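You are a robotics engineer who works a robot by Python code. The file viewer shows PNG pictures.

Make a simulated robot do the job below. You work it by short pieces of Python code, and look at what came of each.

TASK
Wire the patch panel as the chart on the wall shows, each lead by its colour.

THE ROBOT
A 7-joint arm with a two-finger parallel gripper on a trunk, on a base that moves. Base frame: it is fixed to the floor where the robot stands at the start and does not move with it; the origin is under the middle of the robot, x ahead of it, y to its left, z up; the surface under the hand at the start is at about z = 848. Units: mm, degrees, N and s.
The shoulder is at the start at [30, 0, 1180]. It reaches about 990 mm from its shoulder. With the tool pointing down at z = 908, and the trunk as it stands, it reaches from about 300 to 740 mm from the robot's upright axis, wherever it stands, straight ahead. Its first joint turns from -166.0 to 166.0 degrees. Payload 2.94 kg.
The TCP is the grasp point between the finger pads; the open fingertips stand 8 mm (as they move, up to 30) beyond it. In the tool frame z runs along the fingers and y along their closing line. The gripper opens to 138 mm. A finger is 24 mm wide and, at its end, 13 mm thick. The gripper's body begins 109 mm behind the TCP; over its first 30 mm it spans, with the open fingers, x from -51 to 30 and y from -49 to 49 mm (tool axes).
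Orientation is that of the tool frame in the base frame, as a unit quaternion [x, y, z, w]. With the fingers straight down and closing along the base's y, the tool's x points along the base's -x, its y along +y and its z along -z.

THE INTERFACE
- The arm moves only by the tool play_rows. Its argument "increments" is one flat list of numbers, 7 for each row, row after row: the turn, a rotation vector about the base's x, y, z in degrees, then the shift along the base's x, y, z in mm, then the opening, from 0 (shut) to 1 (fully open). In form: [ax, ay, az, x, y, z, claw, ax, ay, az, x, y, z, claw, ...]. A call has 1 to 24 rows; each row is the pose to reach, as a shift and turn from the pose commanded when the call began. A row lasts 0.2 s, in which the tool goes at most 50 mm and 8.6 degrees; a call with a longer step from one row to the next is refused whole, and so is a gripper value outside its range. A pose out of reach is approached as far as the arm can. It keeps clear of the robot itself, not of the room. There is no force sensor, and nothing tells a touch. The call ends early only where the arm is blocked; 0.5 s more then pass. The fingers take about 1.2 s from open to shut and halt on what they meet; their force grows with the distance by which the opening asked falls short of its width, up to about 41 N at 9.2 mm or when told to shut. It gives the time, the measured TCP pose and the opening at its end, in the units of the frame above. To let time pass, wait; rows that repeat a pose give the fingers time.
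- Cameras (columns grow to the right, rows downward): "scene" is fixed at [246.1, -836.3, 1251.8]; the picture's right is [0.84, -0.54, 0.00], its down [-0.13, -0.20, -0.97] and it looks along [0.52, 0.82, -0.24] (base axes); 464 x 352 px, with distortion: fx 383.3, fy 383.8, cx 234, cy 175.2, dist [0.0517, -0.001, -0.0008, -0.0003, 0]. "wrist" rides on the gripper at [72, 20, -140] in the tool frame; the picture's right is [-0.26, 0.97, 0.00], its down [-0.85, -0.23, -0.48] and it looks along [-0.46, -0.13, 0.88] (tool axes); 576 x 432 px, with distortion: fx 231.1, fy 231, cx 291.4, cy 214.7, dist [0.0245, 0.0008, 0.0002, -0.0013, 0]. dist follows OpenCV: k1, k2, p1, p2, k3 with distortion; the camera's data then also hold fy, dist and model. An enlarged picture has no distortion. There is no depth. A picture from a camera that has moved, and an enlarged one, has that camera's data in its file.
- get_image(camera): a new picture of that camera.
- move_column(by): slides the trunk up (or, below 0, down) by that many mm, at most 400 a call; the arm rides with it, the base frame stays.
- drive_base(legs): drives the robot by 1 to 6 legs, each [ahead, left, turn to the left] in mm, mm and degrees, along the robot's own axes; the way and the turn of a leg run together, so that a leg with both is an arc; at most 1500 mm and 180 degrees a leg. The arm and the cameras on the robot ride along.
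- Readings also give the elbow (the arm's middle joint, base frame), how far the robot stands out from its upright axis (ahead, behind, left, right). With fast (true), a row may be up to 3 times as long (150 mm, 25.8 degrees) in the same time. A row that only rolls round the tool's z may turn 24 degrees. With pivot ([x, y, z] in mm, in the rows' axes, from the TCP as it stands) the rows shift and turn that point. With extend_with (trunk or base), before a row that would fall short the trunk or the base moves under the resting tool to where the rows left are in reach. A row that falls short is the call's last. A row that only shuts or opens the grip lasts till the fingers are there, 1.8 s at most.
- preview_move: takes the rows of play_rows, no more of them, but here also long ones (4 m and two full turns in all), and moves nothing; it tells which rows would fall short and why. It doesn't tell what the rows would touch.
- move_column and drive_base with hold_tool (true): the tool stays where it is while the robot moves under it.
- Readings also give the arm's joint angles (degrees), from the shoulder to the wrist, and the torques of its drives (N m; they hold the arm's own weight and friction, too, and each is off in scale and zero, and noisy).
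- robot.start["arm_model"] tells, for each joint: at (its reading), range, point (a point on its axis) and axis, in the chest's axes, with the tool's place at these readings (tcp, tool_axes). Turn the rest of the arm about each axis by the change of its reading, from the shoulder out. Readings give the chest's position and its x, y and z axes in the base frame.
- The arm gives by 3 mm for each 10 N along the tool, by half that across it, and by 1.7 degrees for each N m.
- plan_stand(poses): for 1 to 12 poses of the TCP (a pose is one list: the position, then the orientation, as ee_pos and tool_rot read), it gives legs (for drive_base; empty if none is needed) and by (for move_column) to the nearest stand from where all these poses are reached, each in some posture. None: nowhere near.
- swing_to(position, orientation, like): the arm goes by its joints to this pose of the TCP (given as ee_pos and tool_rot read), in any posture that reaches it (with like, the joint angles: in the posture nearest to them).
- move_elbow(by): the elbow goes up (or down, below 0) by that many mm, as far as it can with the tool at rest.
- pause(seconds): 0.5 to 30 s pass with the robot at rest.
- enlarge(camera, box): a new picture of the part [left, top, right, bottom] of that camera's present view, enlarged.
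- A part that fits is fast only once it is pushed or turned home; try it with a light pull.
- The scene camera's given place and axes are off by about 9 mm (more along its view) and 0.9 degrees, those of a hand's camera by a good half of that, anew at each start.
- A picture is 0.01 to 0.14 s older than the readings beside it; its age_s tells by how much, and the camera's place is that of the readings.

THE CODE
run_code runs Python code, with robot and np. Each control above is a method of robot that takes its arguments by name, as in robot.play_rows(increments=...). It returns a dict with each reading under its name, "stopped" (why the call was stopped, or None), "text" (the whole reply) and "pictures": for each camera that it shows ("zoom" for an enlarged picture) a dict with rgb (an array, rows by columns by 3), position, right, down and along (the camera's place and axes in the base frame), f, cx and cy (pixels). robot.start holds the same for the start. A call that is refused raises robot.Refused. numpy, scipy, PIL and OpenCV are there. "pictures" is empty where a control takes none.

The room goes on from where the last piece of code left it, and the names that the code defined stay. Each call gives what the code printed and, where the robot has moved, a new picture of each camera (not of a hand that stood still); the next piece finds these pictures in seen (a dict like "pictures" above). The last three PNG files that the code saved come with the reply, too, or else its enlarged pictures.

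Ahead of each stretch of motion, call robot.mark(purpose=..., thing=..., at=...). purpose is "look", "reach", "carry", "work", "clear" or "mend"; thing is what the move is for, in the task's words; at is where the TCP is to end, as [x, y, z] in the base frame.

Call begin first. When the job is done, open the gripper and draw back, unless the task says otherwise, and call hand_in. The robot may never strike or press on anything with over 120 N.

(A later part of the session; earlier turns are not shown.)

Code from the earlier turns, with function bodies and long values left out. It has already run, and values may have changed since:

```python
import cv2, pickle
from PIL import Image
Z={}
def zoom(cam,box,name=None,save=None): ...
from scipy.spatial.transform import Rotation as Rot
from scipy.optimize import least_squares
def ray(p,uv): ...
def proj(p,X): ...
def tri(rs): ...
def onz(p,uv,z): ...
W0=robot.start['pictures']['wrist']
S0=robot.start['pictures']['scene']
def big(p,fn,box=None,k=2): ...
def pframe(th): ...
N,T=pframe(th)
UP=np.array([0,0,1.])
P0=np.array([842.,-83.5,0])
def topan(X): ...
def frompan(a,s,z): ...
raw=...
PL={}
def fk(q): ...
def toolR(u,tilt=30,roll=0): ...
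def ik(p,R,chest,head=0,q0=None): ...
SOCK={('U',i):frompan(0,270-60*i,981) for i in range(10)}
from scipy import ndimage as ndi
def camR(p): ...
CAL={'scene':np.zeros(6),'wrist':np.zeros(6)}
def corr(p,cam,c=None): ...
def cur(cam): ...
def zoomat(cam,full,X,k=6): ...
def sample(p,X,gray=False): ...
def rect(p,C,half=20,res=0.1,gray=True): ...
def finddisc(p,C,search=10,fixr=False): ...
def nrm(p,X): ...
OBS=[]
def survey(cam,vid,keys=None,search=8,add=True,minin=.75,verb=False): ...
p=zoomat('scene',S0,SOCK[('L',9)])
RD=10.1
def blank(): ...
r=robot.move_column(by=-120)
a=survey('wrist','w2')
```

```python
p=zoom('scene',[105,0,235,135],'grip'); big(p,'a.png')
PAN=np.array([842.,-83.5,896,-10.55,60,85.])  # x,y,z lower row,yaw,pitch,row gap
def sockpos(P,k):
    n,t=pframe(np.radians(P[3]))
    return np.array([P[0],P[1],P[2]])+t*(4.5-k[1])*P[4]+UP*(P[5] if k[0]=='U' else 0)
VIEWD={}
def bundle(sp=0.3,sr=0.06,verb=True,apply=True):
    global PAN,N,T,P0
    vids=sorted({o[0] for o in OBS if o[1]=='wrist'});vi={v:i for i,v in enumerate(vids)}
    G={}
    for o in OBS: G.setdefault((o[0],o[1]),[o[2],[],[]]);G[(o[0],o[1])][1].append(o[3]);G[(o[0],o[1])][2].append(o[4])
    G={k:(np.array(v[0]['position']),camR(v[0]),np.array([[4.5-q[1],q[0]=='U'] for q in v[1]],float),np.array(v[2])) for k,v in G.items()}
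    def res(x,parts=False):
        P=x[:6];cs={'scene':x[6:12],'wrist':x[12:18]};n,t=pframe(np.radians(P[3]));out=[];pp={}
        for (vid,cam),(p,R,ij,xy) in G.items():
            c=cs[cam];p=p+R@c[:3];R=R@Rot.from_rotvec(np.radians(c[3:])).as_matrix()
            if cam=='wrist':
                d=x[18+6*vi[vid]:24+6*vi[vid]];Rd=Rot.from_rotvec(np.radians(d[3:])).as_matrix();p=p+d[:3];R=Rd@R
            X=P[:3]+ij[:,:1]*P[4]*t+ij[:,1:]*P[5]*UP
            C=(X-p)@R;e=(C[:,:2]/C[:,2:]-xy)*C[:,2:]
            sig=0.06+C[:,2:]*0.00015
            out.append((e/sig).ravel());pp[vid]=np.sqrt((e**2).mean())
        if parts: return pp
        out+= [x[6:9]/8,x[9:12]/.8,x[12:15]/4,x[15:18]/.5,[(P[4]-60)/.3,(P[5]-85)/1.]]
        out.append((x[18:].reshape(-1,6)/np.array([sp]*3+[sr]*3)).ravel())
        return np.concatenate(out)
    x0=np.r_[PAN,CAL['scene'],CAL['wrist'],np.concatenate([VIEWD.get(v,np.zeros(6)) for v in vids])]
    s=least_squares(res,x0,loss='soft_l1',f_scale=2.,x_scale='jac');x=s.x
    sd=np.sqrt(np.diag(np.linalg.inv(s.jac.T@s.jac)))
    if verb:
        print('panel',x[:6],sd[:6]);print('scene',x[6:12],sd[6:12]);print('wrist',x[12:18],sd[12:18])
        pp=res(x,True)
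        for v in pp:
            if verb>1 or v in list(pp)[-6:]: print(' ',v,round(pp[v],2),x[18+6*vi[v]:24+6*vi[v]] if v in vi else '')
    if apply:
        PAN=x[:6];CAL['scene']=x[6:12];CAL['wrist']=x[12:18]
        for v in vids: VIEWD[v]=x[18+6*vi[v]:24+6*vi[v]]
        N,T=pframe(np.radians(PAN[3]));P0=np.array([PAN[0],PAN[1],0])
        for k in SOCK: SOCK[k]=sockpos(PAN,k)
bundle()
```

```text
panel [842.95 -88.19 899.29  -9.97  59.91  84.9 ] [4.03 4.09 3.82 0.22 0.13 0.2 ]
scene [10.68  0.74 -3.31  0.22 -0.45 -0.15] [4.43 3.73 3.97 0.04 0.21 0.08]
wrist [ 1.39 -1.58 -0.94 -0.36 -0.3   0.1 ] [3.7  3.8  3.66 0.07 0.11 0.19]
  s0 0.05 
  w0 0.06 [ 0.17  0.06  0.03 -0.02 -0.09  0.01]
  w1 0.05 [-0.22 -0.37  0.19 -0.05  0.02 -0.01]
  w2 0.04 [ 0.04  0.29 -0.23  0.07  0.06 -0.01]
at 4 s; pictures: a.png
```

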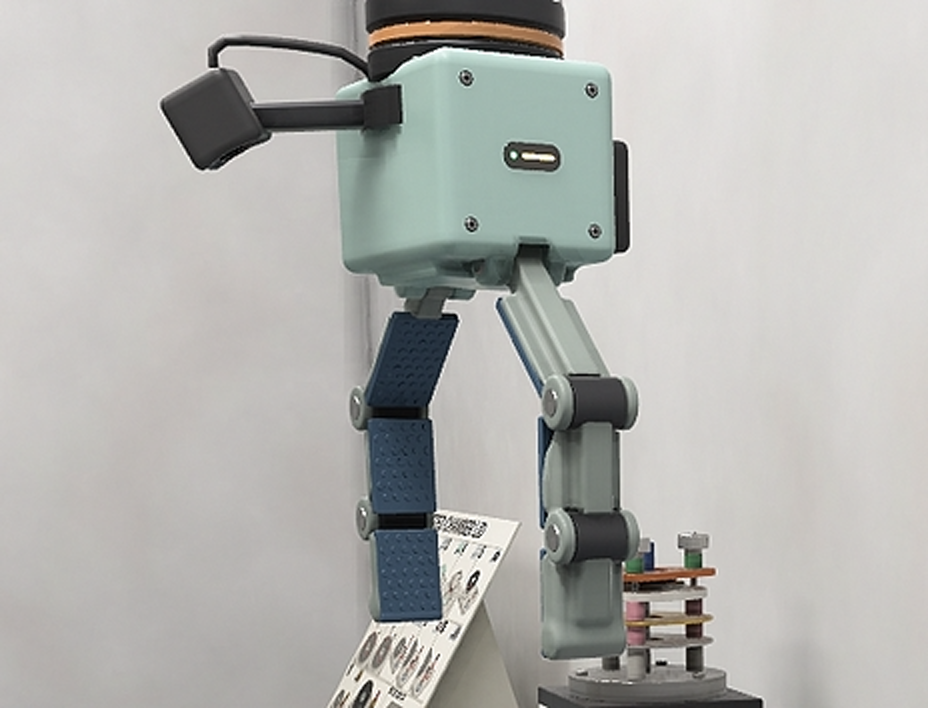

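```python
from scipy.spatial.transform import Slerp
from scipy.interpolate import BSpline
RC=camR(W0); RT0=Rot.from_quat([0,1,-0.0004,0]).as_matrix()
# nominal mount (tool axes) from the given numbers
al=np.array([-0.4576,-0.1259,0.8802]);al/=np.linalg.norm(al)
rt=np.array([-0.2631,0.9648,0.]);rt-=al*(rt@al);rt/=np.linalg.norm(rt)
MR=np.stack([rt,np.cross(al,rt),al],1); print(MR.T)
ST={'last':r}
def pose(r=None):
    r=r or ST['last']
    return np.array(r['ee_pos'],float),Rot.from_quat(r['tool_rot']).as_matrix()
w=cur('wrist');p,R=pose();print(R.T@(w['position']-p),(R.T@camR(w)).T)
ZT=846.5; TILT=22; ZTIP=30.
def boxpts(x,y,z,n=4):
    return np.array([[a,b,c] for a in np.linspace(*x,n) for b in np.linspace(*y,2) for c in np.linspace(*z,n*2)])
GB={'body':boxpts((-51,32),(-49,49),(-190,-109)),'wrist':boxpts((-48,48),(-48,48),(-310,-190)),'cam':boxpts((60,104),(0,42),(-178,-132))}
def clear(p,R,w=22):
    out={}
    parts=dict(GB);parts['fing']=np.r_[boxpts((-12,12),(-w/2-13,w/2+13),(0,ZTIP)),boxpts((-16,16),(-w/2-22,w/2+22),(-109,-8))]
    for k,P in parts.items():
        X=P@R.T+p;a=(X-P0)@N;s=(X-P0)@T
        d=np.linalg.norm(np.stack([np.maximum(-a,0),np.maximum(np.abs(s)-312,0),np.maximum(X[:,2]-(ZT+202),0)],1),axis=1)
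        d=np.minimum(d,105-a)
        out[k]=(d.min(),X[:,2].min()-ZT)
    return out
def plan(ctrl,Rend,G,rot=(0.0,1.0),vmax=44,wmax=7.8,nmin=3,ease=.28,R0=None,p0=None,rv=None):
    """ctrl: control points (world) of the tool point G after the present one; Bezier/B-spline path"""
    if p0 is None: p0,R0=pose()
    C=np.array([p0+R0@G]+[np.array(c,float) for c in ctrl]);k=min(3,len(C)-1)
    sp=BSpline(np.r_[[0]*k,np.linspace(0,1,len(C)-k+1),[1]*k],C,k)
    u=np.linspace(0,1,401);X=sp(u);L=np.r_[0,np.cumsum(np.linalg.norm(np.diff(X,axis=0),axis=1))];fr=L/max(L[-1],1e-9) if L[-1]>1e-6 else u
    if rv is None: rv=Rot.from_matrix(Rend@R0.T).as_rotvec()
    e=np.clip((fr-rot[0])/(rot[1]-rot[0]),0,1);e=0.5*e+0.5*(3*e**2-2*e**3) if rot!=(0.,1.) else e
    Rs=rv(e) if callable(rv) else Rot.from_rotvec(e[:,None]*rv).as_matrix()@R0
    Pt=X-Rs@G
    dr=np.degrees(Rot.from_matrix(Rs[1:]@Rs[:-1].transpose(0,2,1)).magnitude())
    cost=np.maximum(np.maximum(np.linalg.norm(np.diff(Pt,axis=0),axis=1),np.diff(L))/vmax,dr/wmax)+1e-9
    cc=np.r_[0,np.cumsum(cost)];n=max(nmin,int(np.ceil(cc[-1]+2.0)))
    ramp=min(2.0,n/2);tt=np.linspace(0,n,2001);v=np.minimum(1,np.minimum(tt,n-tt)/ramp);S=np.cumsum(v);S=(S-S[0])/(S[-1]-S[0])
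    si=np.interp(np.arange(1,n+1),tt,S)*cc[-1];ii=np.interp(si,cc,np.arange(401))
    sl=Slerp(np.arange(401),Rot.from_matrix(Rs))
    Rr=sl(np.clip(ii,0,400)).as_matrix();Xr=np.stack([np.interp(ii,np.arange(401),X[:,j]) for j in range(3)],1)
    return [(Xr[i]-Rr[i]@G,Rr[i]) for i in range(n)]
def rows(path,w,base=None):
    p0,R0=base or pose();w=np.broadcast_to(w,len(path));out=[]
    for (p,R),wi in zip(path,w):
        out+=list(np.degrees(Rot.from_matrix(R@R0.T).as_rotvec()))+list(p-p0)+[float(np.clip(wi/138,0,1))]
    return [float(x) for x in out]
def report(path,w=22):
    m={}
    for p,R in path:
        for k,v in clear(p,R,w).items(): m[k]=np.minimum(m.get(k,[1e9,1e9]),v)
    print(len(path),'rows; clearance (panel,table):',{k:v.round(0).tolist() for k,v in m.items()})
    return m
def play(path,w,quiet=False):
    w=np.broadcast_to(w,len(path));base=pose()
    for i in range(0,len(path),24):
        r=robot.play_rows(increments=rows(path[i:i+24],w[i:i+24],base));ST['last']=r
        base=path[min(i+23,len(path)-1)]
        if r['stopped']: print('STOPPED',r['stopped']);break
    p,R=pose()
    if not quiet: print('t',r['time_s'],'err',p-path[-1][0],np.degrees(Rot.from_matrix(R@path[-1][1].T).as_rotvec()),'w',r['width'],'q',r['joint angles'],'chest z',r['chest position'][2])
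    return r
def rz(d): return Rot.from_euler('z',d,degrees=True).as_matrix()
TIP=np.array([0,0,ZTIP])
X=PL[('green','L')].copy();X[2]=ZT+6
for roll in(9,-9):
  for yaw in (3,-3):
    Rg=toolR(rz(yaw)@T,TILT,roll);print(roll,yaw,{k:np.round(v,1).tolist() for k,v in clear(X-Rg@TIP+UP*4,Rg).items()})
```

```text
[[-0.26  0.96  0.  ]
 [-0.85 -0.23 -0.47]
 [-0.46 -0.13  0.88]]
[  72.66   15.83 -139.83] [[-0.26  0.97 -0.  ]
 [-0.85 -0.23 -0.48]
 [-0.46 -0.12  0.88]]
9 3 {'body': [0.0, 117.8], 'wrist': [0.0, 186.2], 'cam': [3.0, 119.9], 'fing': [0.0, 1.8]}
9 -3 {'body': [0.0, 117.8], 'wrist': [0.0, 186.2], 'cam': [16.9, 119.9], 'fing': [0.0, 1.8]}
-9 3 {'body': [2.2, 117.8], 'wrist': [11.6, 186.2], 'cam': [45.7, 113.3], 'fing': [7.1, 1.8]}
-9 -3 {'body': [10.8, 117.8], 'wrist': [24.9, 186.2], 'cam': [62.2, 113.3], 'fing': [10.1, 1.8]}
at 4 s; pictures: none, as the robot has not moved
```

```python
print(r['text'][:120])
for i in range(2):
    g=robot.get_image(camera='wrist');print(g['text'],g.keys());w=g['pictures']['wrist'];print({k:np.round(w[k],4).tolist() for k in('position','right','down','along')})
seenv=set()
for o in OBS:
    if o[0] not in seenv and o[1]=='wrist': seenv.add(o[0]);print(o[0],{k:np.round(v,4).tolist() for k,v in o[2].items()})
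print({k:np.round(seen['wrist'][k],4).tolist() for k in('position','right','down','along')})
print(ST['last']['ee_pos'],ST['last']['tool_rot'])
```

```text
time_s: 3.7
ee_pos: [533.5, -192.0, 1192.0]
tool_rot: [0.002, 1.0, -0.001, 0.0]
width: 137.7
joint angles: [0.0, 4.4, -3
taken dict_keys(['stopped', 'text', 'taken', 'pictures'])
{'position': [460.9, -175.6, 1331.8], 'right': [0.2656, 0.9641, -0.0002], 'down': [0.8471, -0.2333, 0.4775], 'along': [0.4603, -0.127, -0.8786]}
taken dict_keys(['stopped', 'text', 'taken', 'pictures'])
{'position': [460.9, -175.6, 1331.8], 'right': [0.2656, 0.9641, -0.0002], 'down': [0.8471, -0.2333, 0.4775], 'along': [0.4603, -0.127, -0.8786]}
w0 {'position': [307.4, -188.6, 1451.3], 'right': [0.2631, 0.9648, -0.0006], 'down': [0.8493, -0.2314, 0.4744], 'along': [0.4576, -0.1253, -0.8803]}
w1 {'position': [460.8, -173.9, 1450.9], 'right': [0.267, 0.9637, 0.0002], 'down': [0.8473, -0.2348, 0.4763], 'along': [0.4591, -0.127, -0.8792]}
w2 {'position': [460.9, -175.6, 1331.8], 'right': [0.2656, 0.9641, -0.0002], 'down': [0.8471, -0.2333, 0.4775], 'along': [0.4603, -0.127, -0.8786]}
{'position': [460.9, -175.6, 1331.8], 'right': [0.2656, 0.9641, -0.0002], 'down': [0.8471, -0.2333, 0.4775], 'along': [0.4603, -0.127, -0.8786]}
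[533.5, -192.0, 1192.0] [0.002, 1.0, -0.001, 0.0]
at 4 s; pictures: none, as the robot has not moved
```

```python
ST['cmd']=(np.array([533.4,-192.2,1191.2]),Rot.from_quat([0.002,1,-0.0005,0]).as_matrix())
def meas(r=None):
    r=r or ST['last']
    return np.array(r['ee_pos'],float),Rot.from_quat(r['tool_rot']).as_matrix()
def pose(): return ST['cmd']
LOG=[]
def play(path,w,quiet=False):
    w=np.broadcast_to(w,len(path))
    for i in range(0,len(path),24):
        r=robot.play_rows(increments=rows(path[i:i+24],w[i:i+24]));ST['last']=r
        ST['cmd']=path[min(i+23,len(path)-1)];ST['w']=float(w[min(i+23,len(path)-1)])
        if r['stopped']:
            print('STOPPED',r['stopped'],r['text']);ST['cmd']=meas(r);break
    p,R=meas();LOG.append((ST['cmd'],(p,R),r['joint angles'],r['joint torques'],r['width']))
    if not quiet: print('t',r['time_s'],'err',p-path[-1][0],np.degrees(Rot.from_matrix(R@path[-1][1].T).as_rotvec()),'w',r['width'],'q',r['joint angles'],'chest z',r['chest position'][2])
    return r
def preview(path,w=22):
    idx=np.unique(np.linspace(0,len(path)-1,min(24,len(path))).round().astype(int))
    r=robot.preview_move(increments=rows([path[i] for i in idx],w));print(r['text']);return r
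# plug positions again with the calibrated cameras
for k,(n,u,v) in raw.items():
    PL[k]=onz(corr(Z[n],'wrist' if n[0]=='w' else 'scene'),(u/2-.25,v/2-.25),855.5); print(k,topan(PL[k]))
print(topan(tri([ray(corr(Z['s0a'],'scene'),(143,323)),ray(corr(Z['w0a'],'wrist'),(87,288))])[0]),topan(tri([ray(corr(Z['s0a'],'scene'),(419,151)),ray(corr(Z['w0a'],'wrist'),(156,390))])[0]))
ZT=849.
X=PL[('green','L')].copy();X[2]=ZT+6
Rg=toolR(rz(-3)@T,TILT,-9)
H=X-Rg[:,2]*70-N*8
path=plan([H-Rg[:,2]*120-N*110,H],Rg,TIP,rot=(0,.92));report(path,60);preview(path)
print([topan(p).round(0).tolist() for p,R in path]);blank()
```

```text
('orange', 'R') [-347.79 -149.61  855.5 ]
('yellow', 'R') [-282.12 -225.94  855.5 ]
('purple', 'R') [-266.49 -146.5   855.5 ]
('blue', 'R') [-218.46 -181.27  855.5 ]
('red', 'R') [-168.67 -287.49  855.5 ]
('brown', 'R') [-157.89 -141.89  855.5 ]
('white', 'R') [-131.26 -220.34  855.5 ]
('pink', 'R') [ -92.37 -236.7   855.5 ]
('black', 'R') [ -61.38 -144.17  855.5 ]
('green', 'R') [ -38.53 -233.87  855.5 ]
('orange', 'L') [-346.48  291.63  855.5 ]
('yellow', 'L') [-293.38  216.26  855.5 ]
('purple', 'L') [-267.74  294.45  855.5 ]
('blue', 'L') [-211.68  260.41  855.5 ]
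('red', 'L') [-180.06  154.13  855.5 ]
('brown', 'L') [-144.55  299.69  855.5 ]
('white', 'L') [-122.41  221.53  855.5 ]
('pink', 'L') [-80.03 204.45 855.5 ]
('black', 'L') [-57.36 296.83 855.5 ]
('green', 'L') [-36.54 207.55 855.5 ]
[-166.85 -312.27  854.35] [ -37.17 -259.61  854.45]
15 rows; clearance (panel,table): {'body': [30.0, 178.0], 'wrist': [74.0, 246.0], 'cam': [82.0, 173.0], 'fing': [11.0, 59.0]}
every row is in reach
[[-284.0, -147.0, 1187.0], [-275.0, -120.0, 1175.0], [-262.0, -86.0, 1158.0], [-249.0, -54.0, 1141.0], [-237.0, -26.0, 1125.0], [-225.0, 0.0, 1110.0], [-212.0, 24.0, 1095.0], [-198.0, 48.0, 1079.0], [-182.0, 71.0, 1062.0], [-165.0, 94.0, 1043.0], [-143.0, 117.0, 1021.0], [-118.0, 139.0, 997.0], [-91.0, 157.0, 972.0], [-69.0, 168.0, 953.0], [-61.0, 171.0, 947.0]]
at 4 s; pictures: scene, wrist, n.png
```

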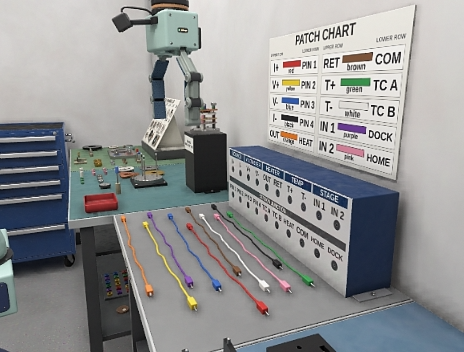

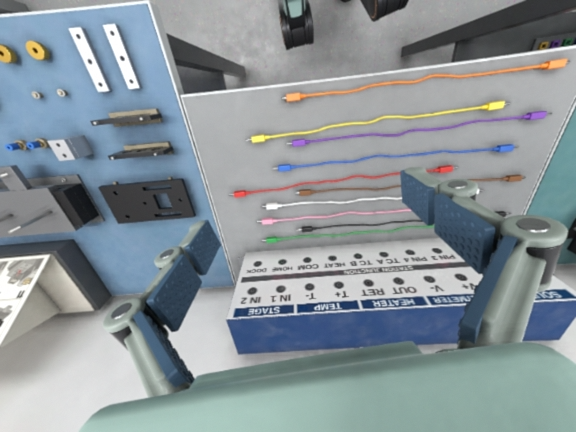

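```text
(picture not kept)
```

```python
robot.mark(purpose='reach',thing='green lead',at=(X-Rg@TIP).tolist())
ws=np.interp(np.arange(len(path)),[0,7],[120,21])
r=play(path,ws)
w=cur('wrist');p,R=pose();print(R.T@(w['position']-p),np.degrees(Rot.from_matrix(MR.T@R.T@camR(w)).as_rotvec()))
a=survey('wrist','w3',verb=True)
z=zoom('wrist',[195,130,387,274],'h1');big(z,'a.png')
z=zoomat('scene',S0,p+R@TIP-UP*20,k=4);Z['h1s']=z;big(z,'b.png')
```

```text
t 7.3 err [ 0.01 -2.19  1.32] [ 0.19  0.13 -0.1 ] w 21.3 q [-4.4, 36.7, -8.9, 81.2, 32.1, 53.9, -98.4] chest z 1059.9
[  73.45   18.71 -142.31] [-0.04  0.21  0.03]
('U', 0) [0.   5.95 5.72] 10.1 0.21 3 False
('U', 1) [ -0.   -15.85 -13.53] 10.04 0.12 16 False
('U', 2) [ 0.    6.59 -5.89] 11.12 1.0 66 False
('U', 3) [ 0.    0.76 -5.71] 11.09 0.87 71 False
('L', 0) [ 0.    6.01 -4.18] 10.03 0.22 15 False
('L', 1) [-0.   -8.12 -3.79] 11.28 0.12 12 False
('L', 2) [-0.    3.9  -8.18] 9.28 0.1 21 False
('L', 3) [-0.    0.51 -6.84] 9.64 0.11 28 False
at 7 s; pictures: scene, wrist, a.png, b.png
```

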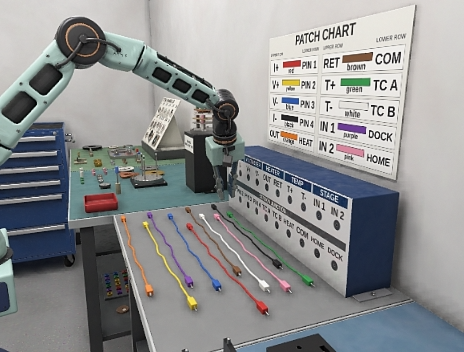

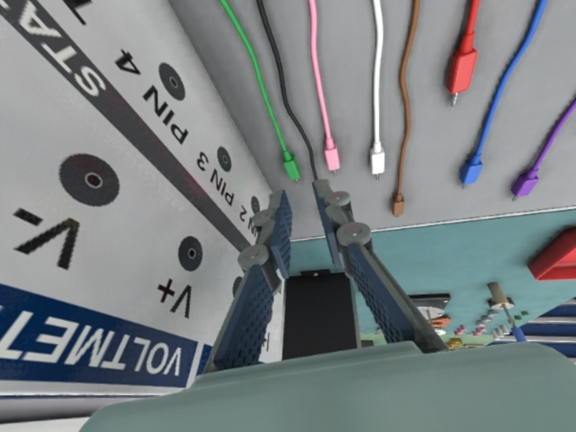

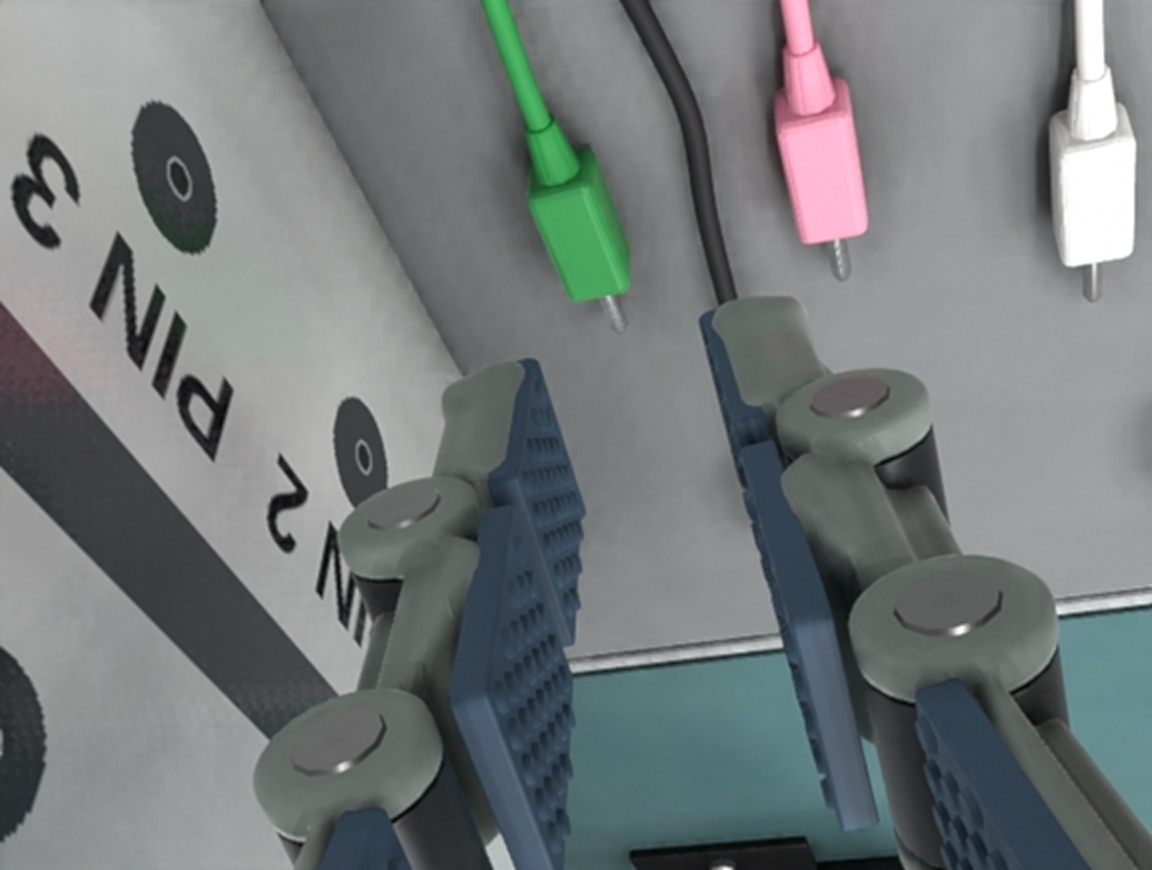

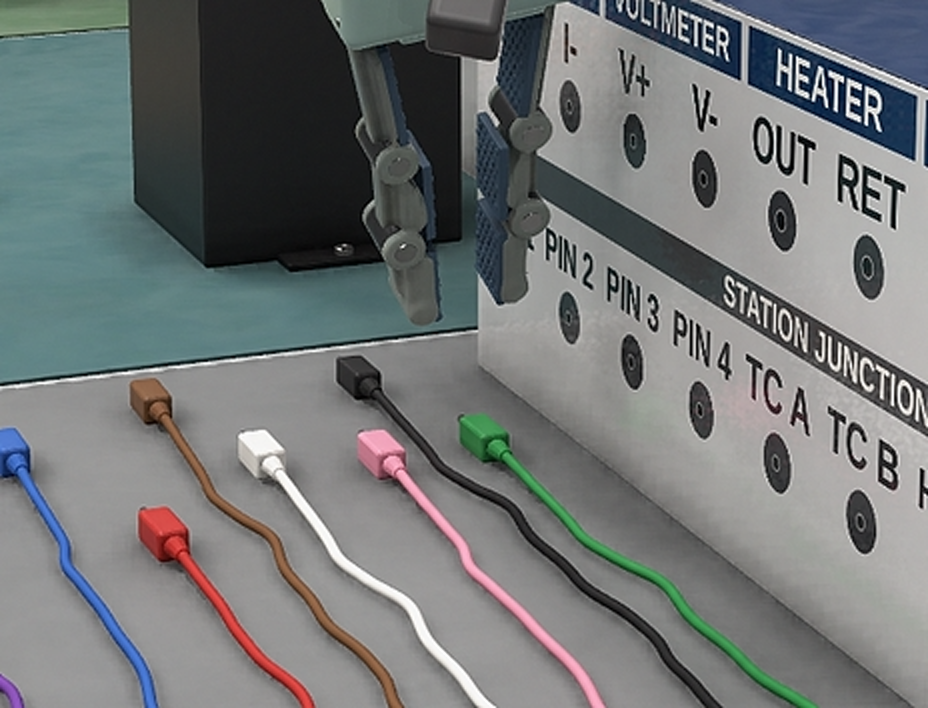

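```python
full=cur('wrist');fc=corr(full,'wrist');gp={a:full[a] for a in('position','right','down','along')}
def addman(vid,cam,p,k,uv):
    o,d=ray(p,uv);OBS.append((vid,cam,{a:p[a] for a in('position','right','down','along')},k,nrm(p,o+d*100)))
addman('w3','wrist',Z['h1'],('L',2),(87,88.5));addman('w3','wrist',Z['h1'],('L',1),(180,227))
addman('w3','wrist',full,('L',3),(171,81.5));addman('w3','wrist',full,('U',3),(89,180));addman('w3','wrist',full,('U',2),(190,254))
bundle(sp=.8,sr=.1)
OBS[:]=[o for o in OBS if o[0]!='w3']
a=survey('wrist','w3',verb=True,search=4,minin=.6)
bundle(sp=.8,sr=.1);blank()
```

```text
panel [838.63 -94.34 898.9  -10.03  59.79  84.73] [1.21 2.01 3.81 0.21 0.14 0.2 ]
scene [ 9.6   3.07 -8.37  0.22 -0.39 -0.14] [3.67 3.55 3.21 0.04 0.21 0.08]
wrist [-4.85 -3.91 -0.58 -0.39 -0.35  0.2 ] [1.45 2.55 2.98 0.08 0.13 0.18]
  s0 0.05 
  w0 0.06 [ 0.32  0.3  -0.02 -0.02 -0.06  0.06]
  w1 0.04 [-0.41 -0.76  0.1  -0.02  0.05  0.07]
  w2 0.04 [-0.16  0.5  -0.1   0.06  0.08  0.03]
  w3 0.16 [ 0.22  0.03  0.03  0.12  0.01 -0.24]
('U', 0) [-0.    2.73 -1.32] 9.95 0.34 43 False
('U', 1) [-0.    1.89 -1.37] 10.15 0.43 44 False
('U', 2) [ 0.    1.54 -1.26] 10.17 1.0 101 True
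('U', 3) [-0.    1.22 -1.15] 10.16 1.0 112 True
('L', 0) [-0.    0.14 -0.32] 11.99 0.21 4 False
('L', 1) [ 0.    1.65 -1.63] 10.21 0.76 93 True
('L', 2) [-0.    1.26 -1.48] 10.21 1.0 105 True
('L', 3) [-0.    1.05 -1.43] 10.21 1.0 118 True
panel [838.79 -94.13 897.81 -10.03  59.91  84.89] [1.21 1.99 3.88 0.2  0.13 0.2 ]
scene [ 9.6   3.95 -9.82  0.22 -0.4  -0.14] [3.63 3.61 3.2  0.04 0.2  0.08]
wrist [-5.22 -4.53 -0.93 -0.39 -0.31  0.17] [1.46 2.59 3.04 0.08 0.13 0.18]
  s0 0.05 
  w0 0.06 [ 0.14  0.29 -0.03 -0.03 -0.06  0.03]
  w1 0.04 [-0.36 -0.7   0.08 -0.04  0.04  0.03]
  w2 0.04 [-0.07  0.58 -0.35  0.04  0.08 -0.01]
  w3 0.02 [ 0.27 -0.07  0.31  0.09  0.03 -0.05]
at 7 s; pictures: n.png
```

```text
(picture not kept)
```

```python
z=zoom('wrist',[256,148,352,220],'h2');big(z,'a.png')
p,R=pose();z=zoomat('scene',S0,p+R@TIP-UP*15,k=7);Z['h2s']=z;big(z,'b.png')
```

```text
at 7 s; pictures: a.png, b.png
```

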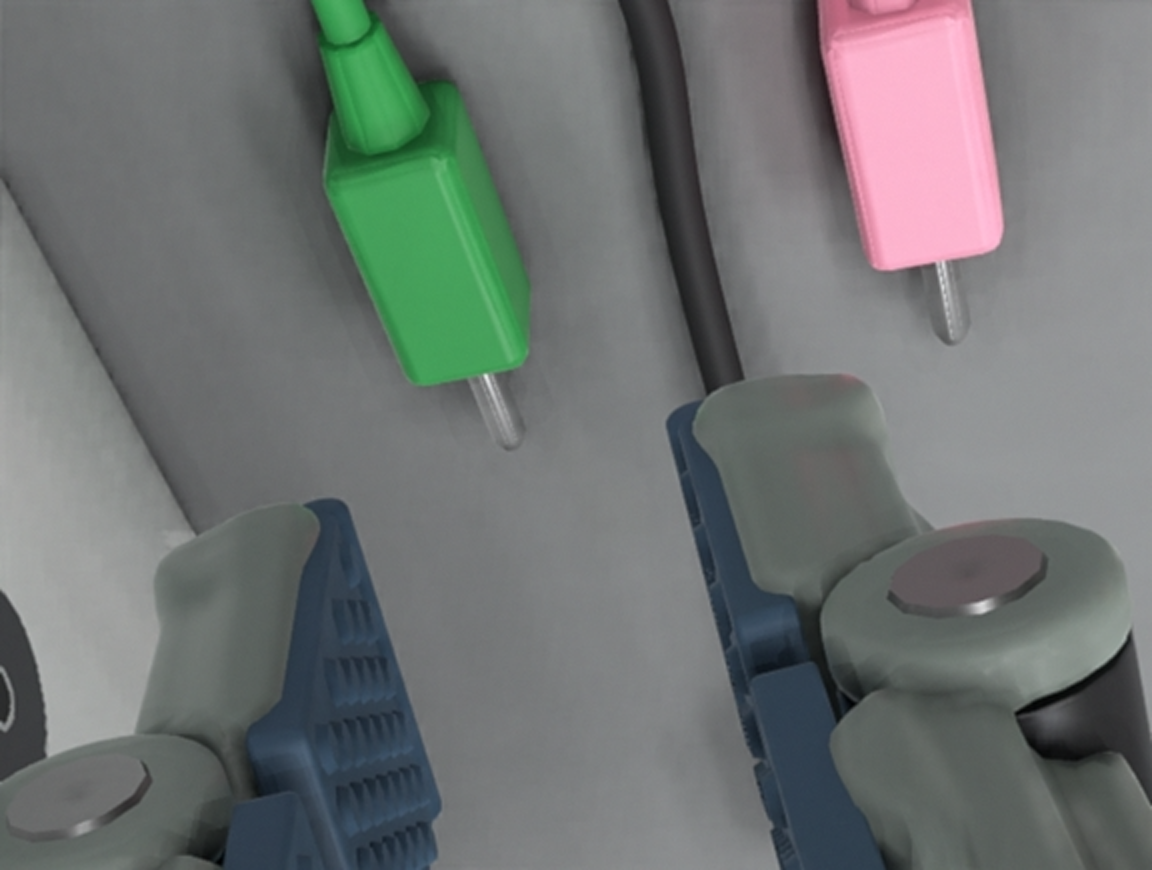

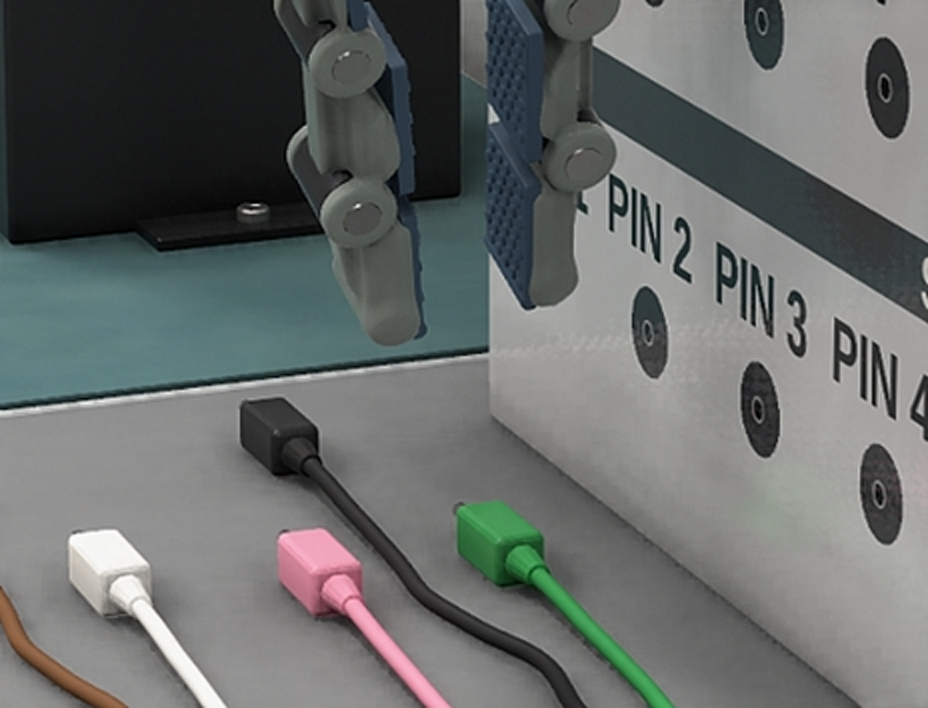

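```python
def truecam(p,vid):
    q=corr(p,'wrist');d=VIEWD[vid] if isinstance(vid,str) else vid;Rd=Rot.from_rotvec(np.radians(d[3:])).as_matrix()
    q['position']=q['position']+d[:3]
    for a in('right','down','along'): q[a]=Rd@q[a]
    return q
wc=truecam(Z['h2'],'w3');sc=corr(Z['h2s'],'scene')
h=lambda u,v:(u/2-.25,v/2-.25)
pm,Rm=meas();pc,Rc=pose();print('cam in measured tool',Rm.T@(full['position']-pm),'true cam in cmd tool',Rc.T@(wc['position']-pc),np.degrees(Rot.from_matrix(MR.T@Rc.T@camR(wc)).as_rotvec()))
for n,a,b in [('A panel',(346,500),(524,310)),('A robot',(666,412),(427,337)),('B panel',(441,808),(486,244)),('disc panel',(79,795),(590,163)),('disc robot',(968,573),(362,216))]:
    X,e=tri([ray(wc,h(*a)),ray(sc,h(*b))]);print(n,topan(X),round(e[0],2),'meas tool',Rm.T@(X-pm),'cmd tool',Rc.T@(X-pc))
for n,a,b in [('green tip',(510,440),(458,509)),('pink tip',(950,335),(285,534))]:
    X,e=tri([ray(wc,h(*a)),ray(sc,h(*b))]);print(n,topan(X),e)
```

```text
cam in measured tool [  71.64   19.48 -140.51] true cam in cmd tool [  78.99   14.52 -141.22] [-0.5  -0.1   0.29]
A panel [-43.62 175.91 917.26] 0.29 meas tool [10.93 -9.15 30.56] cmd tool [12.41 -9.76 28.67]
A robot [-65.11 177.   913.46] 0.14 meas tool [11.16 12.7  30.96] cmd tool [12.56 12.09 29.02]
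B panel [-43.51 198.63 925.79] 0.38 meas tool [-13.32  -9.36  31.16] cmd tool [-11.85 -10.04  29.2 ]
disc panel [-35.64 159.89 952.72] 0.81 meas tool [ 12.65 -23.31  -6.51] cmd tool [ 14.25 -23.98  -8.37]
disc robot [-85.04 161.07 946.29] 0.08 meas tool [13.54 26.48 -8.2 ] cmd tool [ 15.    25.8  -10.16]
green tip [-36.35 233.93 853.33] [np.float64(0.005461665496669346), np.float64(0.005461665496660907)]
pink tip [-78.99 230.25 854.15] [np.float64(0.0917924747458358), np.float64(0.09179247474576349)]
at 7 s; pictures: none, as the robot has not moved
```

```python
COL={'green':(50,160,75),'pink':(250,150,190),'red':(220,55,55),'blue':(55,110,220),'yellow':(245,220,50),'orange':(250,135,45),'purple':(130,60,185),'brown':(145,95,60),'white':(245,245,245),'black':(40,40,42)}
def plugness(im,col):
    im=im.astype(np.float32);l=im.mean(2)
    if col=='white': return np.clip((l-140)/60,0,1.3)
    if col=='black': return np.clip((115-l)/55,0,1.3)
    c=np.array(COL[col],np.float32);c=c/c.mean()-1;nc=np.linalg.norm(c);c/=nc
    d=im/(l[...,None]+8)-(l/(l+8))[...,None];a=d@c;b=np.linalg.norm(d-a[...,None]*c,axis=2)
    v=(a-1.5*b)/nc
    if col=='blue': v=v*np.clip((im[...,2]-90)/40,0,1)
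    return np.clip(v,0,.8)/.8
DIM=np.array([26.,12.,12.]);RR=1.2
PIN={c:(14.,1.8) for c in COL};PIN['orange']=PIN['brown']=(10.,2.6)
SG=np.array([[a,b,c] for a in(-1,1) for b in(-1,1) for c in(-1,1)],float)
def plugR(yaw,pitch=0,roll=0): return Rot.from_euler('ZYX',[yaw,-pitch,roll],degrees=True).as_matrix()
def sil(p,c,R,dim=None,step=1.0):
    dim=DIM if dim is None else dim
    V=SG*(dim/2-RR);uv=proj(p,c+V@R.T);hi_=cv2.convexHull(uv.astype(np.float32),returnPoints=False)[:,0];cen=uv.mean(0);out=[]
    for i,j in zip(hi_,np.roll(hi_,-1)):
        e=uv[j]-uv[i];n=np.array([e[1],-e[0]]);n/=np.linalg.norm(n)+1e-9
        if n@(uv[i]-cen)<0:n=-n
        m=max(2,int(np.linalg.norm(V[j]-V[i])/step))
        for t in (np.arange(m)+.5)/m: out.append(np.r_[SG[i]*(1-t)+SG[j]*t,n])
    return np.array(out)
def capsmask(p,A,B,r,shape,m=None):
    m=np.zeros(shape,np.uint8) if m is None else m
    uv=proj(p,np.array([A,B]));s=p['f']/((A-p['position'])@p['along'])
    cv2.line(m,tuple(int(x) for x in uv[0]),tuple(int(x) for x in uv[1]),1,max(1,int(2*r*s)));return m
def fingermask(p,tool,w,shape,grow=.6):
    m=np.zeros(shape,np.uint8);pt,Rt=tool
    for sg in(-1,1):
        for xs,ys,zs in[((-12-grow,12+grow),(w/2-grow*.3,w/2+13),(-5,ZTIP+grow)),((-15,15),(w/2+1,w/2+25),(-60,4))]:
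            P=np.array([[a,sg*b,c] for a in xs for b in ys for c in zs])@Rt.T+pt
            cv2.fillConvexPoly(m,cv2.convexHull(proj(p,P).astype(np.float32)).astype(np.int32),1)
    return m
def fitplug(pics,col,x0,prior,masks=None,rng=(3,1.5,.8,.6),fitdim=False):
    """x = centre(3), yaw, pitch, roll; prior = sigmas"""
    x0=np.array(x0,float);x=x0.copy();dim=DIM.copy();PN=[plugness(p['rgb'],col) for p in pics]
    for rg in rng:
        R=plugR(*x[3:6]);data=[]
        for ip,(p,pn) in enumerate(zip(pics,PN)):
            S=sil(p,x[:3],R,dim);X=x[:3]+(S[:,:3]*(dim/2-RR))@R.T;uv=proj(p,X);sc=p['f']/((x[:3]-p['position'])@p['along']);n=S[:,3:]
            t=np.arange(-rg-.8,rg+.81,.05);Q=(uv+n*RR*sc)[:,None]+n[:,None]*t[None,:,None]*sc;Q=Q.astype(np.float32)
            v=cv2.remap(pn,Q[...,0],Q[...,1],cv2.INTER_LINEAR,borderValue=np.nan)
            g=-ndi.gaussian_filter1d(v,max(3,.9/sc/.05),axis=1,order=1);fin=np.isfinite(g).all(1);g=np.nan_to_num(g);g[:,np.abs(t)>rg]=0
            m=g.argmax(1);tt=t[m];ar=np.arange(len(m))
            con=np.nan_to_num(v[ar,np.clip(m-14,0,len(t)-1)]-v[ar,np.clip(m+14,0,len(t)-1)])
            mk=capsmask(p,x[:3]-R[:,0]*14,x[:3]-R[:,0]*28,4.6,pn.shape)
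            if masks and masks[ip] is not None: mk|=masks[ip]
            E=uv+n*(RR+tt)[:,None]*sc;Ei=np.clip(E.round().astype(int),0,np.array(pn.shape[::-1])-1)
            good=fin&(con>.25)&(mk[Ei[:,1],Ei[:,0]]==0)&(np.abs(tt)<rg-.04)
            data.append((p,S[good],E[good],sc,len(S)))
        def f(y):
            R=plugR(*y[3:6]);d=y[6:9] if fitdim else dim;o=[]
            for p,S,E,sc,_ in data:
                if len(S): o.append((((E-proj(p,y[:3]+(S[:,:3]*(d/2-RR))@R.T))*S[:,3:]).sum(1)/sc-RR)/(.25+.5/sc))
            return np.concatenate(o+[(y[:6]-x0)/np.array(prior)*2])
        s=least_squares(f,np.r_[x,dim] if fitdim else x,loss='cauchy' if rg<2 else 'soft_l1',f_scale=1.);x=s.x[:6]
        if fitdim: dim=s.x[6:9]
    return dict(x=x,c=x[:3],R=plugR(*x[3:6]),n=[(len(d[1]),d[4]) for d in data],rms=float(np.sqrt(np.mean(s.fun**2))),dim=dim,E=[d[2] for d in data],col=col)
def overlay(p,fits,pts=(),k=2,half=None,cen=None):
    im=cv2.resize(p['rgb'],None,fx=k,fy=k,interpolation=cv2.INTER_CUBIC).copy()
    P=lambda X:((proj(p,X)+.5)*k-.5)
    for F in fits:
        V=P(F['c']+(SG*F['dim']/2)@F['R'].T)
        for i in range(8):
            for j in range(i):
                if np.abs(SG[i]-SG[j]).sum()==2: cv2.line(im,tuple((V[i]*16).astype(int)),tuple((V[j]*16).astype(int)),(0,255,255),1,cv2.LINE_AA,4)
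        L,rp=PIN[F['col']];c=F['c']+F['R'][:,0]*(13+L-rp);s=p['f']/((c-p['position'])@p['along'])*k
        cv2.circle(im,tuple((P(c)[0]*16).astype(int)),int(rp*s*16),(255,255,0),1,cv2.LINE_AA,4)
    for X in pts:
        cv2.drawMarker(im,tuple(P(X)[0].round().astype(int)),(255,0,255),cv2.MARKER_CROSS,9,1)
    if half:
        c=P(cen)[0].round().astype(int);im=cv2.copyMakeBorder(im,half*2,half*2,half*2,half*2,0);c=np.clip(c,-half,np.array(im.shape[1::-1])-3*half)+half*2;im=im[c[1]-half:c[1]+half,c[0]-half:c[0]+half]
    return im
def yawof(u): return np.degrees(np.arctan2(u[1],u[0]))
w1=truecam(Z['h1'],'w3');fits=[]
for col in('green','pink','white'):
    c=frompan(*{'green':(-36.4,207.5,854),'pink':(-79.5,204,854),'white':(-122,221,854)}[col])
    zw=truecam(zoomat('wrist',full,c),'w3')
    F=fitplug([zw,sc],col,np.r_[c,yawof(T),0,0],[9,9,9,9,.3,.3],fitdim=True);fits.append(F)
    print(col,topan(F['c']),F['x'][3]-yawof(T),F['dim'],F['n'],F['rms'])
Image.fromarray(overlay(wc,fits)).save('a.png');Image.fromarray(overlay(sc,fits)).save('b.png')
```

```text
green [-36.74 207.24 853.96] 0.04006953631541421 [25.3  11.38 11.32] [(66, 76), (66, 76)] 0.17268301514842274
pink [-79.92 204.5  853.95] -0.9138130730313208 [25.38 12.15 11.57] [(71, 80), (69, 80)] 0.4343441039237361
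white [-123.27  219.67  854.8 ] -0.46071095025614284 [25.51 10.22 12.31] [(64, 78), (57, 78)] 0.5589961508214433
at 7 s; pictures: a.png, b.png
```

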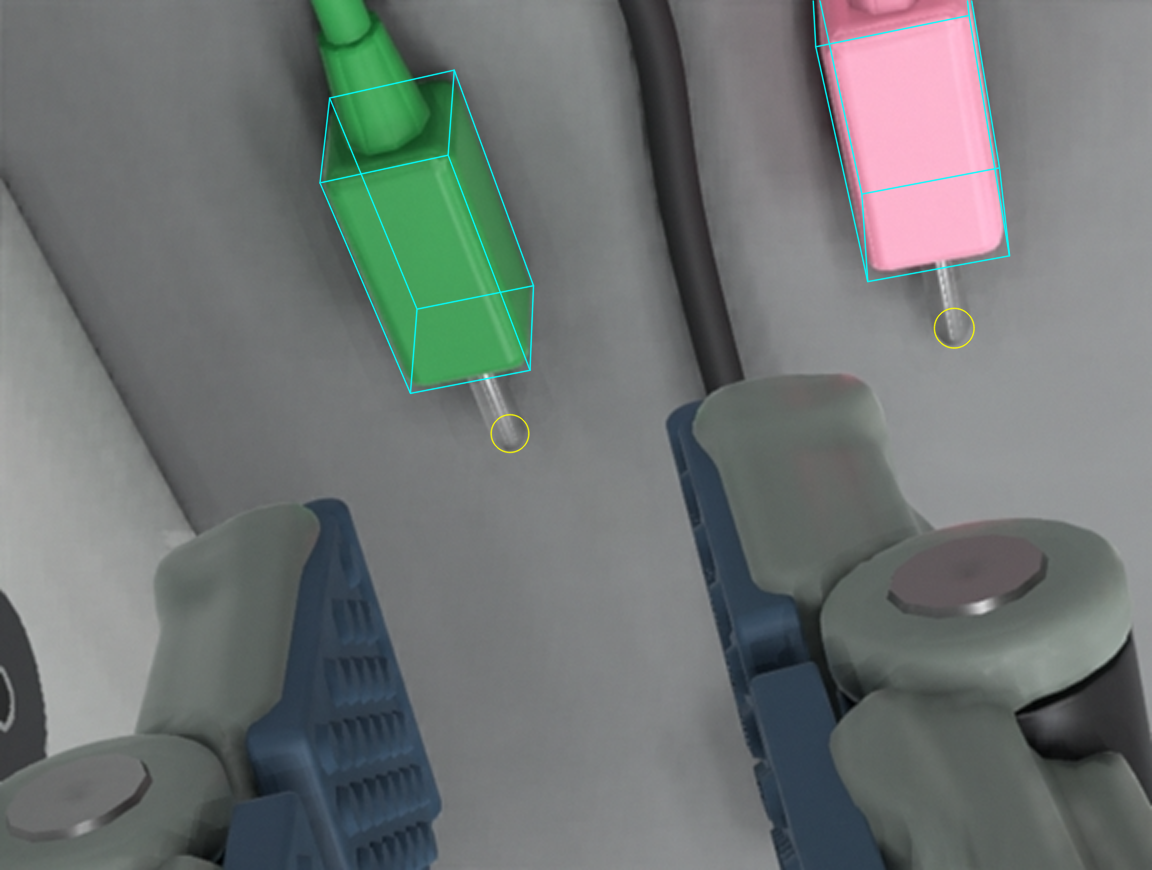

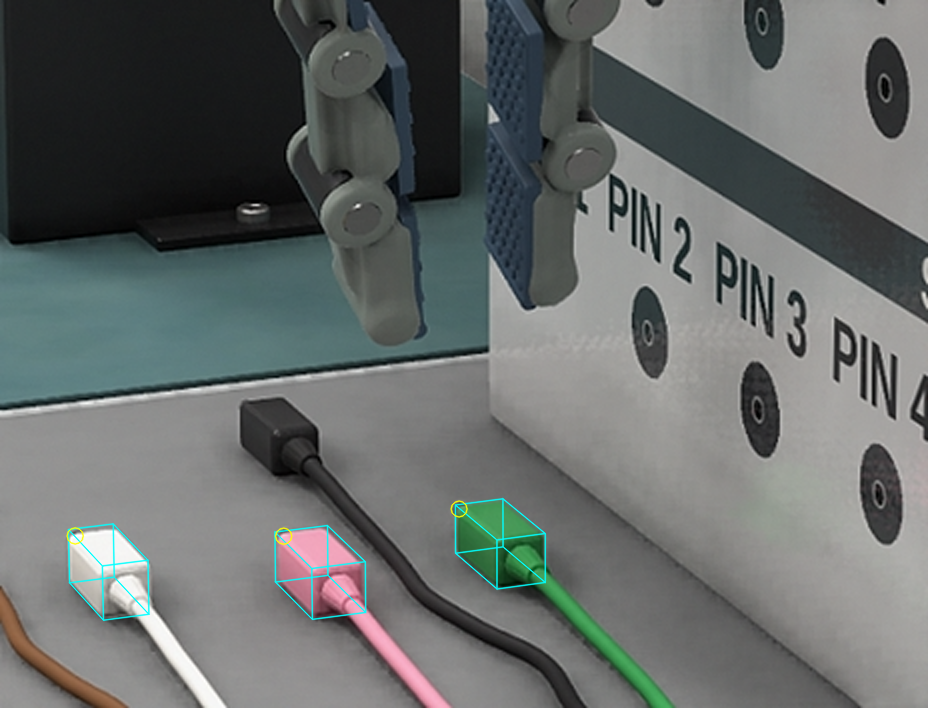

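```python
DIM=np.array([25.4,11.4,11.4]);ZT=848.1;ZP=ZT+5.7
for c_ in PIN:
    if c_ not in('orange','brown'): PIN[c_]=(14.,1.5)
MRT=MR@Rot.from_rotvec(np.radians(CAL['wrist'][3:])).as_matrix()
Rt=camR(wc)@MRT.T
Am=np.mean([tri([ray(wc,h(*a)),ray(sc,h(*b))])[0] for a,b in[((346,500),(524,310)),((666,412),(427,337))]],0)
Bp=tri([ray(wc,h(441,808)),ray(sc,h(486,244))])[0]
print(Rt.T@(Am-wc['position']),Rt.T@(Bp-wc['position']),np.degrees(Rot.from_matrix(Rt@Rc.T).as_rotvec()))
CAMT=np.array([12.2,0,ZTIP])-Rt.T@(Am-wc['position']);print('CAMT',CAMT)
def toolfromcam(c):
    R=camR(c)@MRT.T;return c['position']-R@CAMT,R
tt_=toolfromcam(wc);print(tt_[0]-pc,tt_[0]-pm)
for uv in[(645,0),(668,150),(690,270),(722,375)]: print('black cable',topan(onz(wc,h(*uv),ZT+2)))
def grasp(c,yaw,tilt=None,roll=0,dyaw=0,h0=1.2,w=19,back=3.5):
    tilt=TILT if tilt is None else tilt
    u=rz(yaw+dyaw)@np.array([1.,0,0]);R=toolR(u,tilt,roll);t=np.radians(tilt)
    low=(w/2+11)*abs(np.sin(np.radians(roll)))
    up=Rot.from_rotvec(u*np.radians(roll)).as_matrix()@UP
    hh=(ZT+h0+low+12*np.sin(t)-c[2])/up[2]
    tip=c+u*(12.7-back-12*np.cos(t))+up*hh
    return tip-R@TIP,R
F=fits[0]
for roll,dy in[(-6,-4),(-7,-3),(-5,-5)]:
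    pg,Rg=grasp(F['c'],F['x'][3],roll=roll,dyaw=dy,w=18);print(roll,dy,{k:np.round(v,1).tolist() for k,v in clear(pg,Rg,18).items()},Rg.T@(F['c']-pg))
blank()
```

```text
[-66.02 -13.95 170.2 ] [-90.35 -25.16 170.59] [0.19 0.15 0.1 ]
CAMT [  78.22   13.95 -140.2 ]
[-1.35 -0.5   0.79] [-1.36  1.69 -0.54]
black cable [-60.3 190.7 850.1]
black cable [-58.51 206.38 850.1 ]
black cable [-57.26 220.25 850.1 ]
black cable [-57.23 233.73 850.1 ]
-6 -4 {'body': [4.2, 118.9], 'wrist': [17.6, 187.7], 'cam': [58.4, 114.0], 'fing': [10.6, 1.0]} [-1.06 -0.   32.51]
-7 -3 {'body': [6.8, 118.2], 'wrist': [18.7, 186.9], 'cam': [58.7, 113.4], 'fing': [11.4, 1.0]} [-0.93  0.   32.84]
-5 -5 {'body': [1.7, 119.6], 'wrist': [16.5, 188.5], 'cam': [58.2, 114.6], 'fing': [9.8, 1.0]} [-1.19 -0.   32.19]
at 7 s; pictures: n.png
```

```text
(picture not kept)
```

```python
def tocmd(pt,Rt_,true):
    """command that puts the true tool at (pt,Rt_), given the present true tool pose"""
    pc,Rc=pose();dR=Rt_@true[1].T
    return pc+(pt-true[0]),dR@Rc
pg,Rg=grasp(F['c'],F['x'][3],roll=-7,dyaw=-3,w=18,h0=.9)
pcg,Rcg=tocmd(pg,Rg,tt_)
tip=pcg+Rcg@TIP
path=plan([tip-Rcg[:,2]*28,tip],Rcg,TIP,vmax=30,rot=(0,.7));report(path,18)
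r=play(path,18)
def views(X,k=(6,8),names=('a.png',),half=260,fits=(),pts=(),vd=None):
    full=cur('wrist');zw=zoomat('wrist',full,X,k[0]);zs=zoomat('scene',S0,X,k[1])
    zw=truecam(zw,np.zeros(6) if vd is None else vd);zs=corr(zs,'scene')
    return full,zw,zs
def show(zw,zs,X,fits=(),pts=(),fn='a.png',half=280):
    Image.fromarray(np.concatenate([overlay(zw,fits,pts,half=half,cen=X),overlay(zs,fits,pts,half=half,cen=X)],1)).save(fn)
full,zw,zs=views(F['c']);show(zw,zs,F['c'],[F])
print('true tool vs wanted',toolfromcam(zw)[0]-pg)
```

```text
5 rows; clearance (panel,table): {'body': [6.0, 117.0], 'wrist': [18.0, 186.0], 'cam': [58.0, 113.0], 'fing': [10.0, -0.0]}
t 8.6 err [ 0.15 -1.63  2.35] [-0.22  0.15  0.16] w 18.4 q [-4.4, 45.4, -7.2, 76.4, 32.5, 51.2, -97.9] chest z 1060.1
true tool vs wanted [-1.12 -0.43 -0.53]
at 9 s; pictures: scene, wrist, a.png
```

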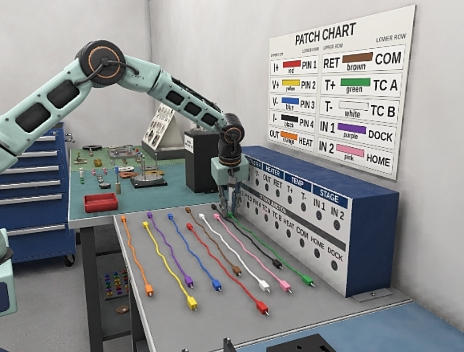

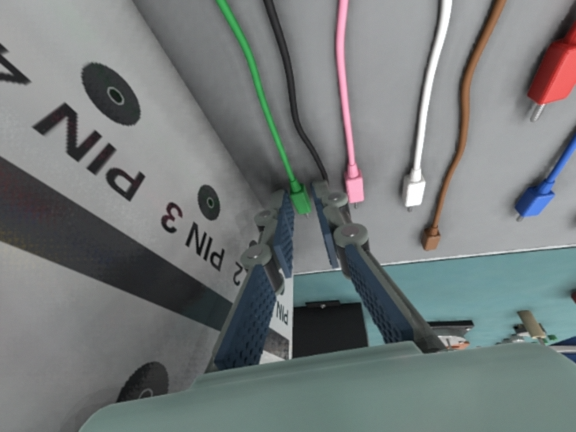

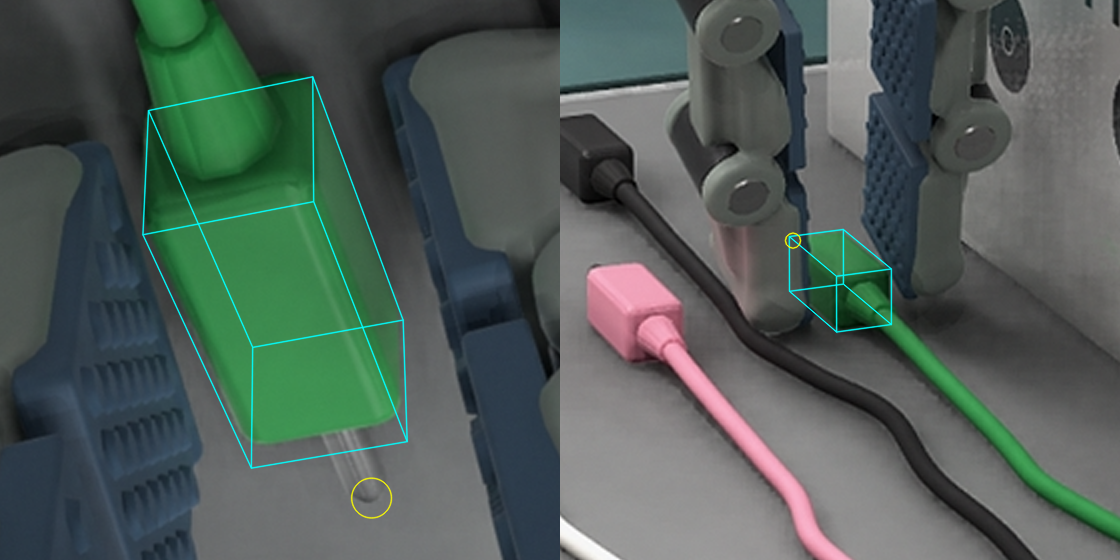

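```python
r=play([pose()],0)
UT=lambda tilt:np.array([-np.cos(np.radians(tilt)),0,np.sin(np.radians(tilt))])
def heldR(tilt): 
    u=UT(tilt);l=np.array([0,1.,0]);return np.stack([u,l,np.cross(u,l)],1)
def eul(R):
    e=Rot.from_matrix(R).as_euler('ZYX',degrees=True);return np.array([e[0],-e[1],e[2]])
def fitheld(col,Gc,tilt=None,vd=None,scene=True,pitchsig=4,pos=3):
    tilt=TILT if tilt is None else tilt
    full=cur('wrist');tl=toolfromcam(truecam(full,np.zeros(6) if vd is None else vd));c=tl[0]+tl[1]@Gc
    full,zw,zs=views(c+tl[1]@UT(tilt)*8,vd=vd)
    w=11.4;pics=[zw,zs] if scene else [zw]
    F=fitplug(pics,col,np.r_[c,eul(tl[1]@heldR(tilt))],[pos,pos,pos,2,pitchsig,1],[fingermask(p,tl,w,p['rgb'].shape[:2],1.2 if i else .3) for i,p in enumerate(pics)])
    F['G']=tl[1].T@(F['c']-tl[0]);F['Rt']=tl[1].T@F['R'];F['tool']=tl
    print('held',col,'G',F['G'],'rot',eul(heldR(tilt).T@F['Rt']),F['n'],round(F['rms'],2))
    return F,zw,zs
Fh,zw,zs=fitheld('green',np.array([-.9,0,32.8]));show(zw,zs,Fh['c'],[Fh])
```

```text
t 9.4 err [-0.05 -1.13  0.55] [-0.24  0.14  0.25] w 12.9 q [-4.5, 45.5, -7.2, 76.4, 32.5, 51.1, -98.0] chest z 1059.9
held green G [-1.45  0.59 31.22] rot [ 0.93 -4.94  0.07] [(18, 82), (7, 82)] 0.57
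at 9 s; pictures: scene, wrist, a.png
```

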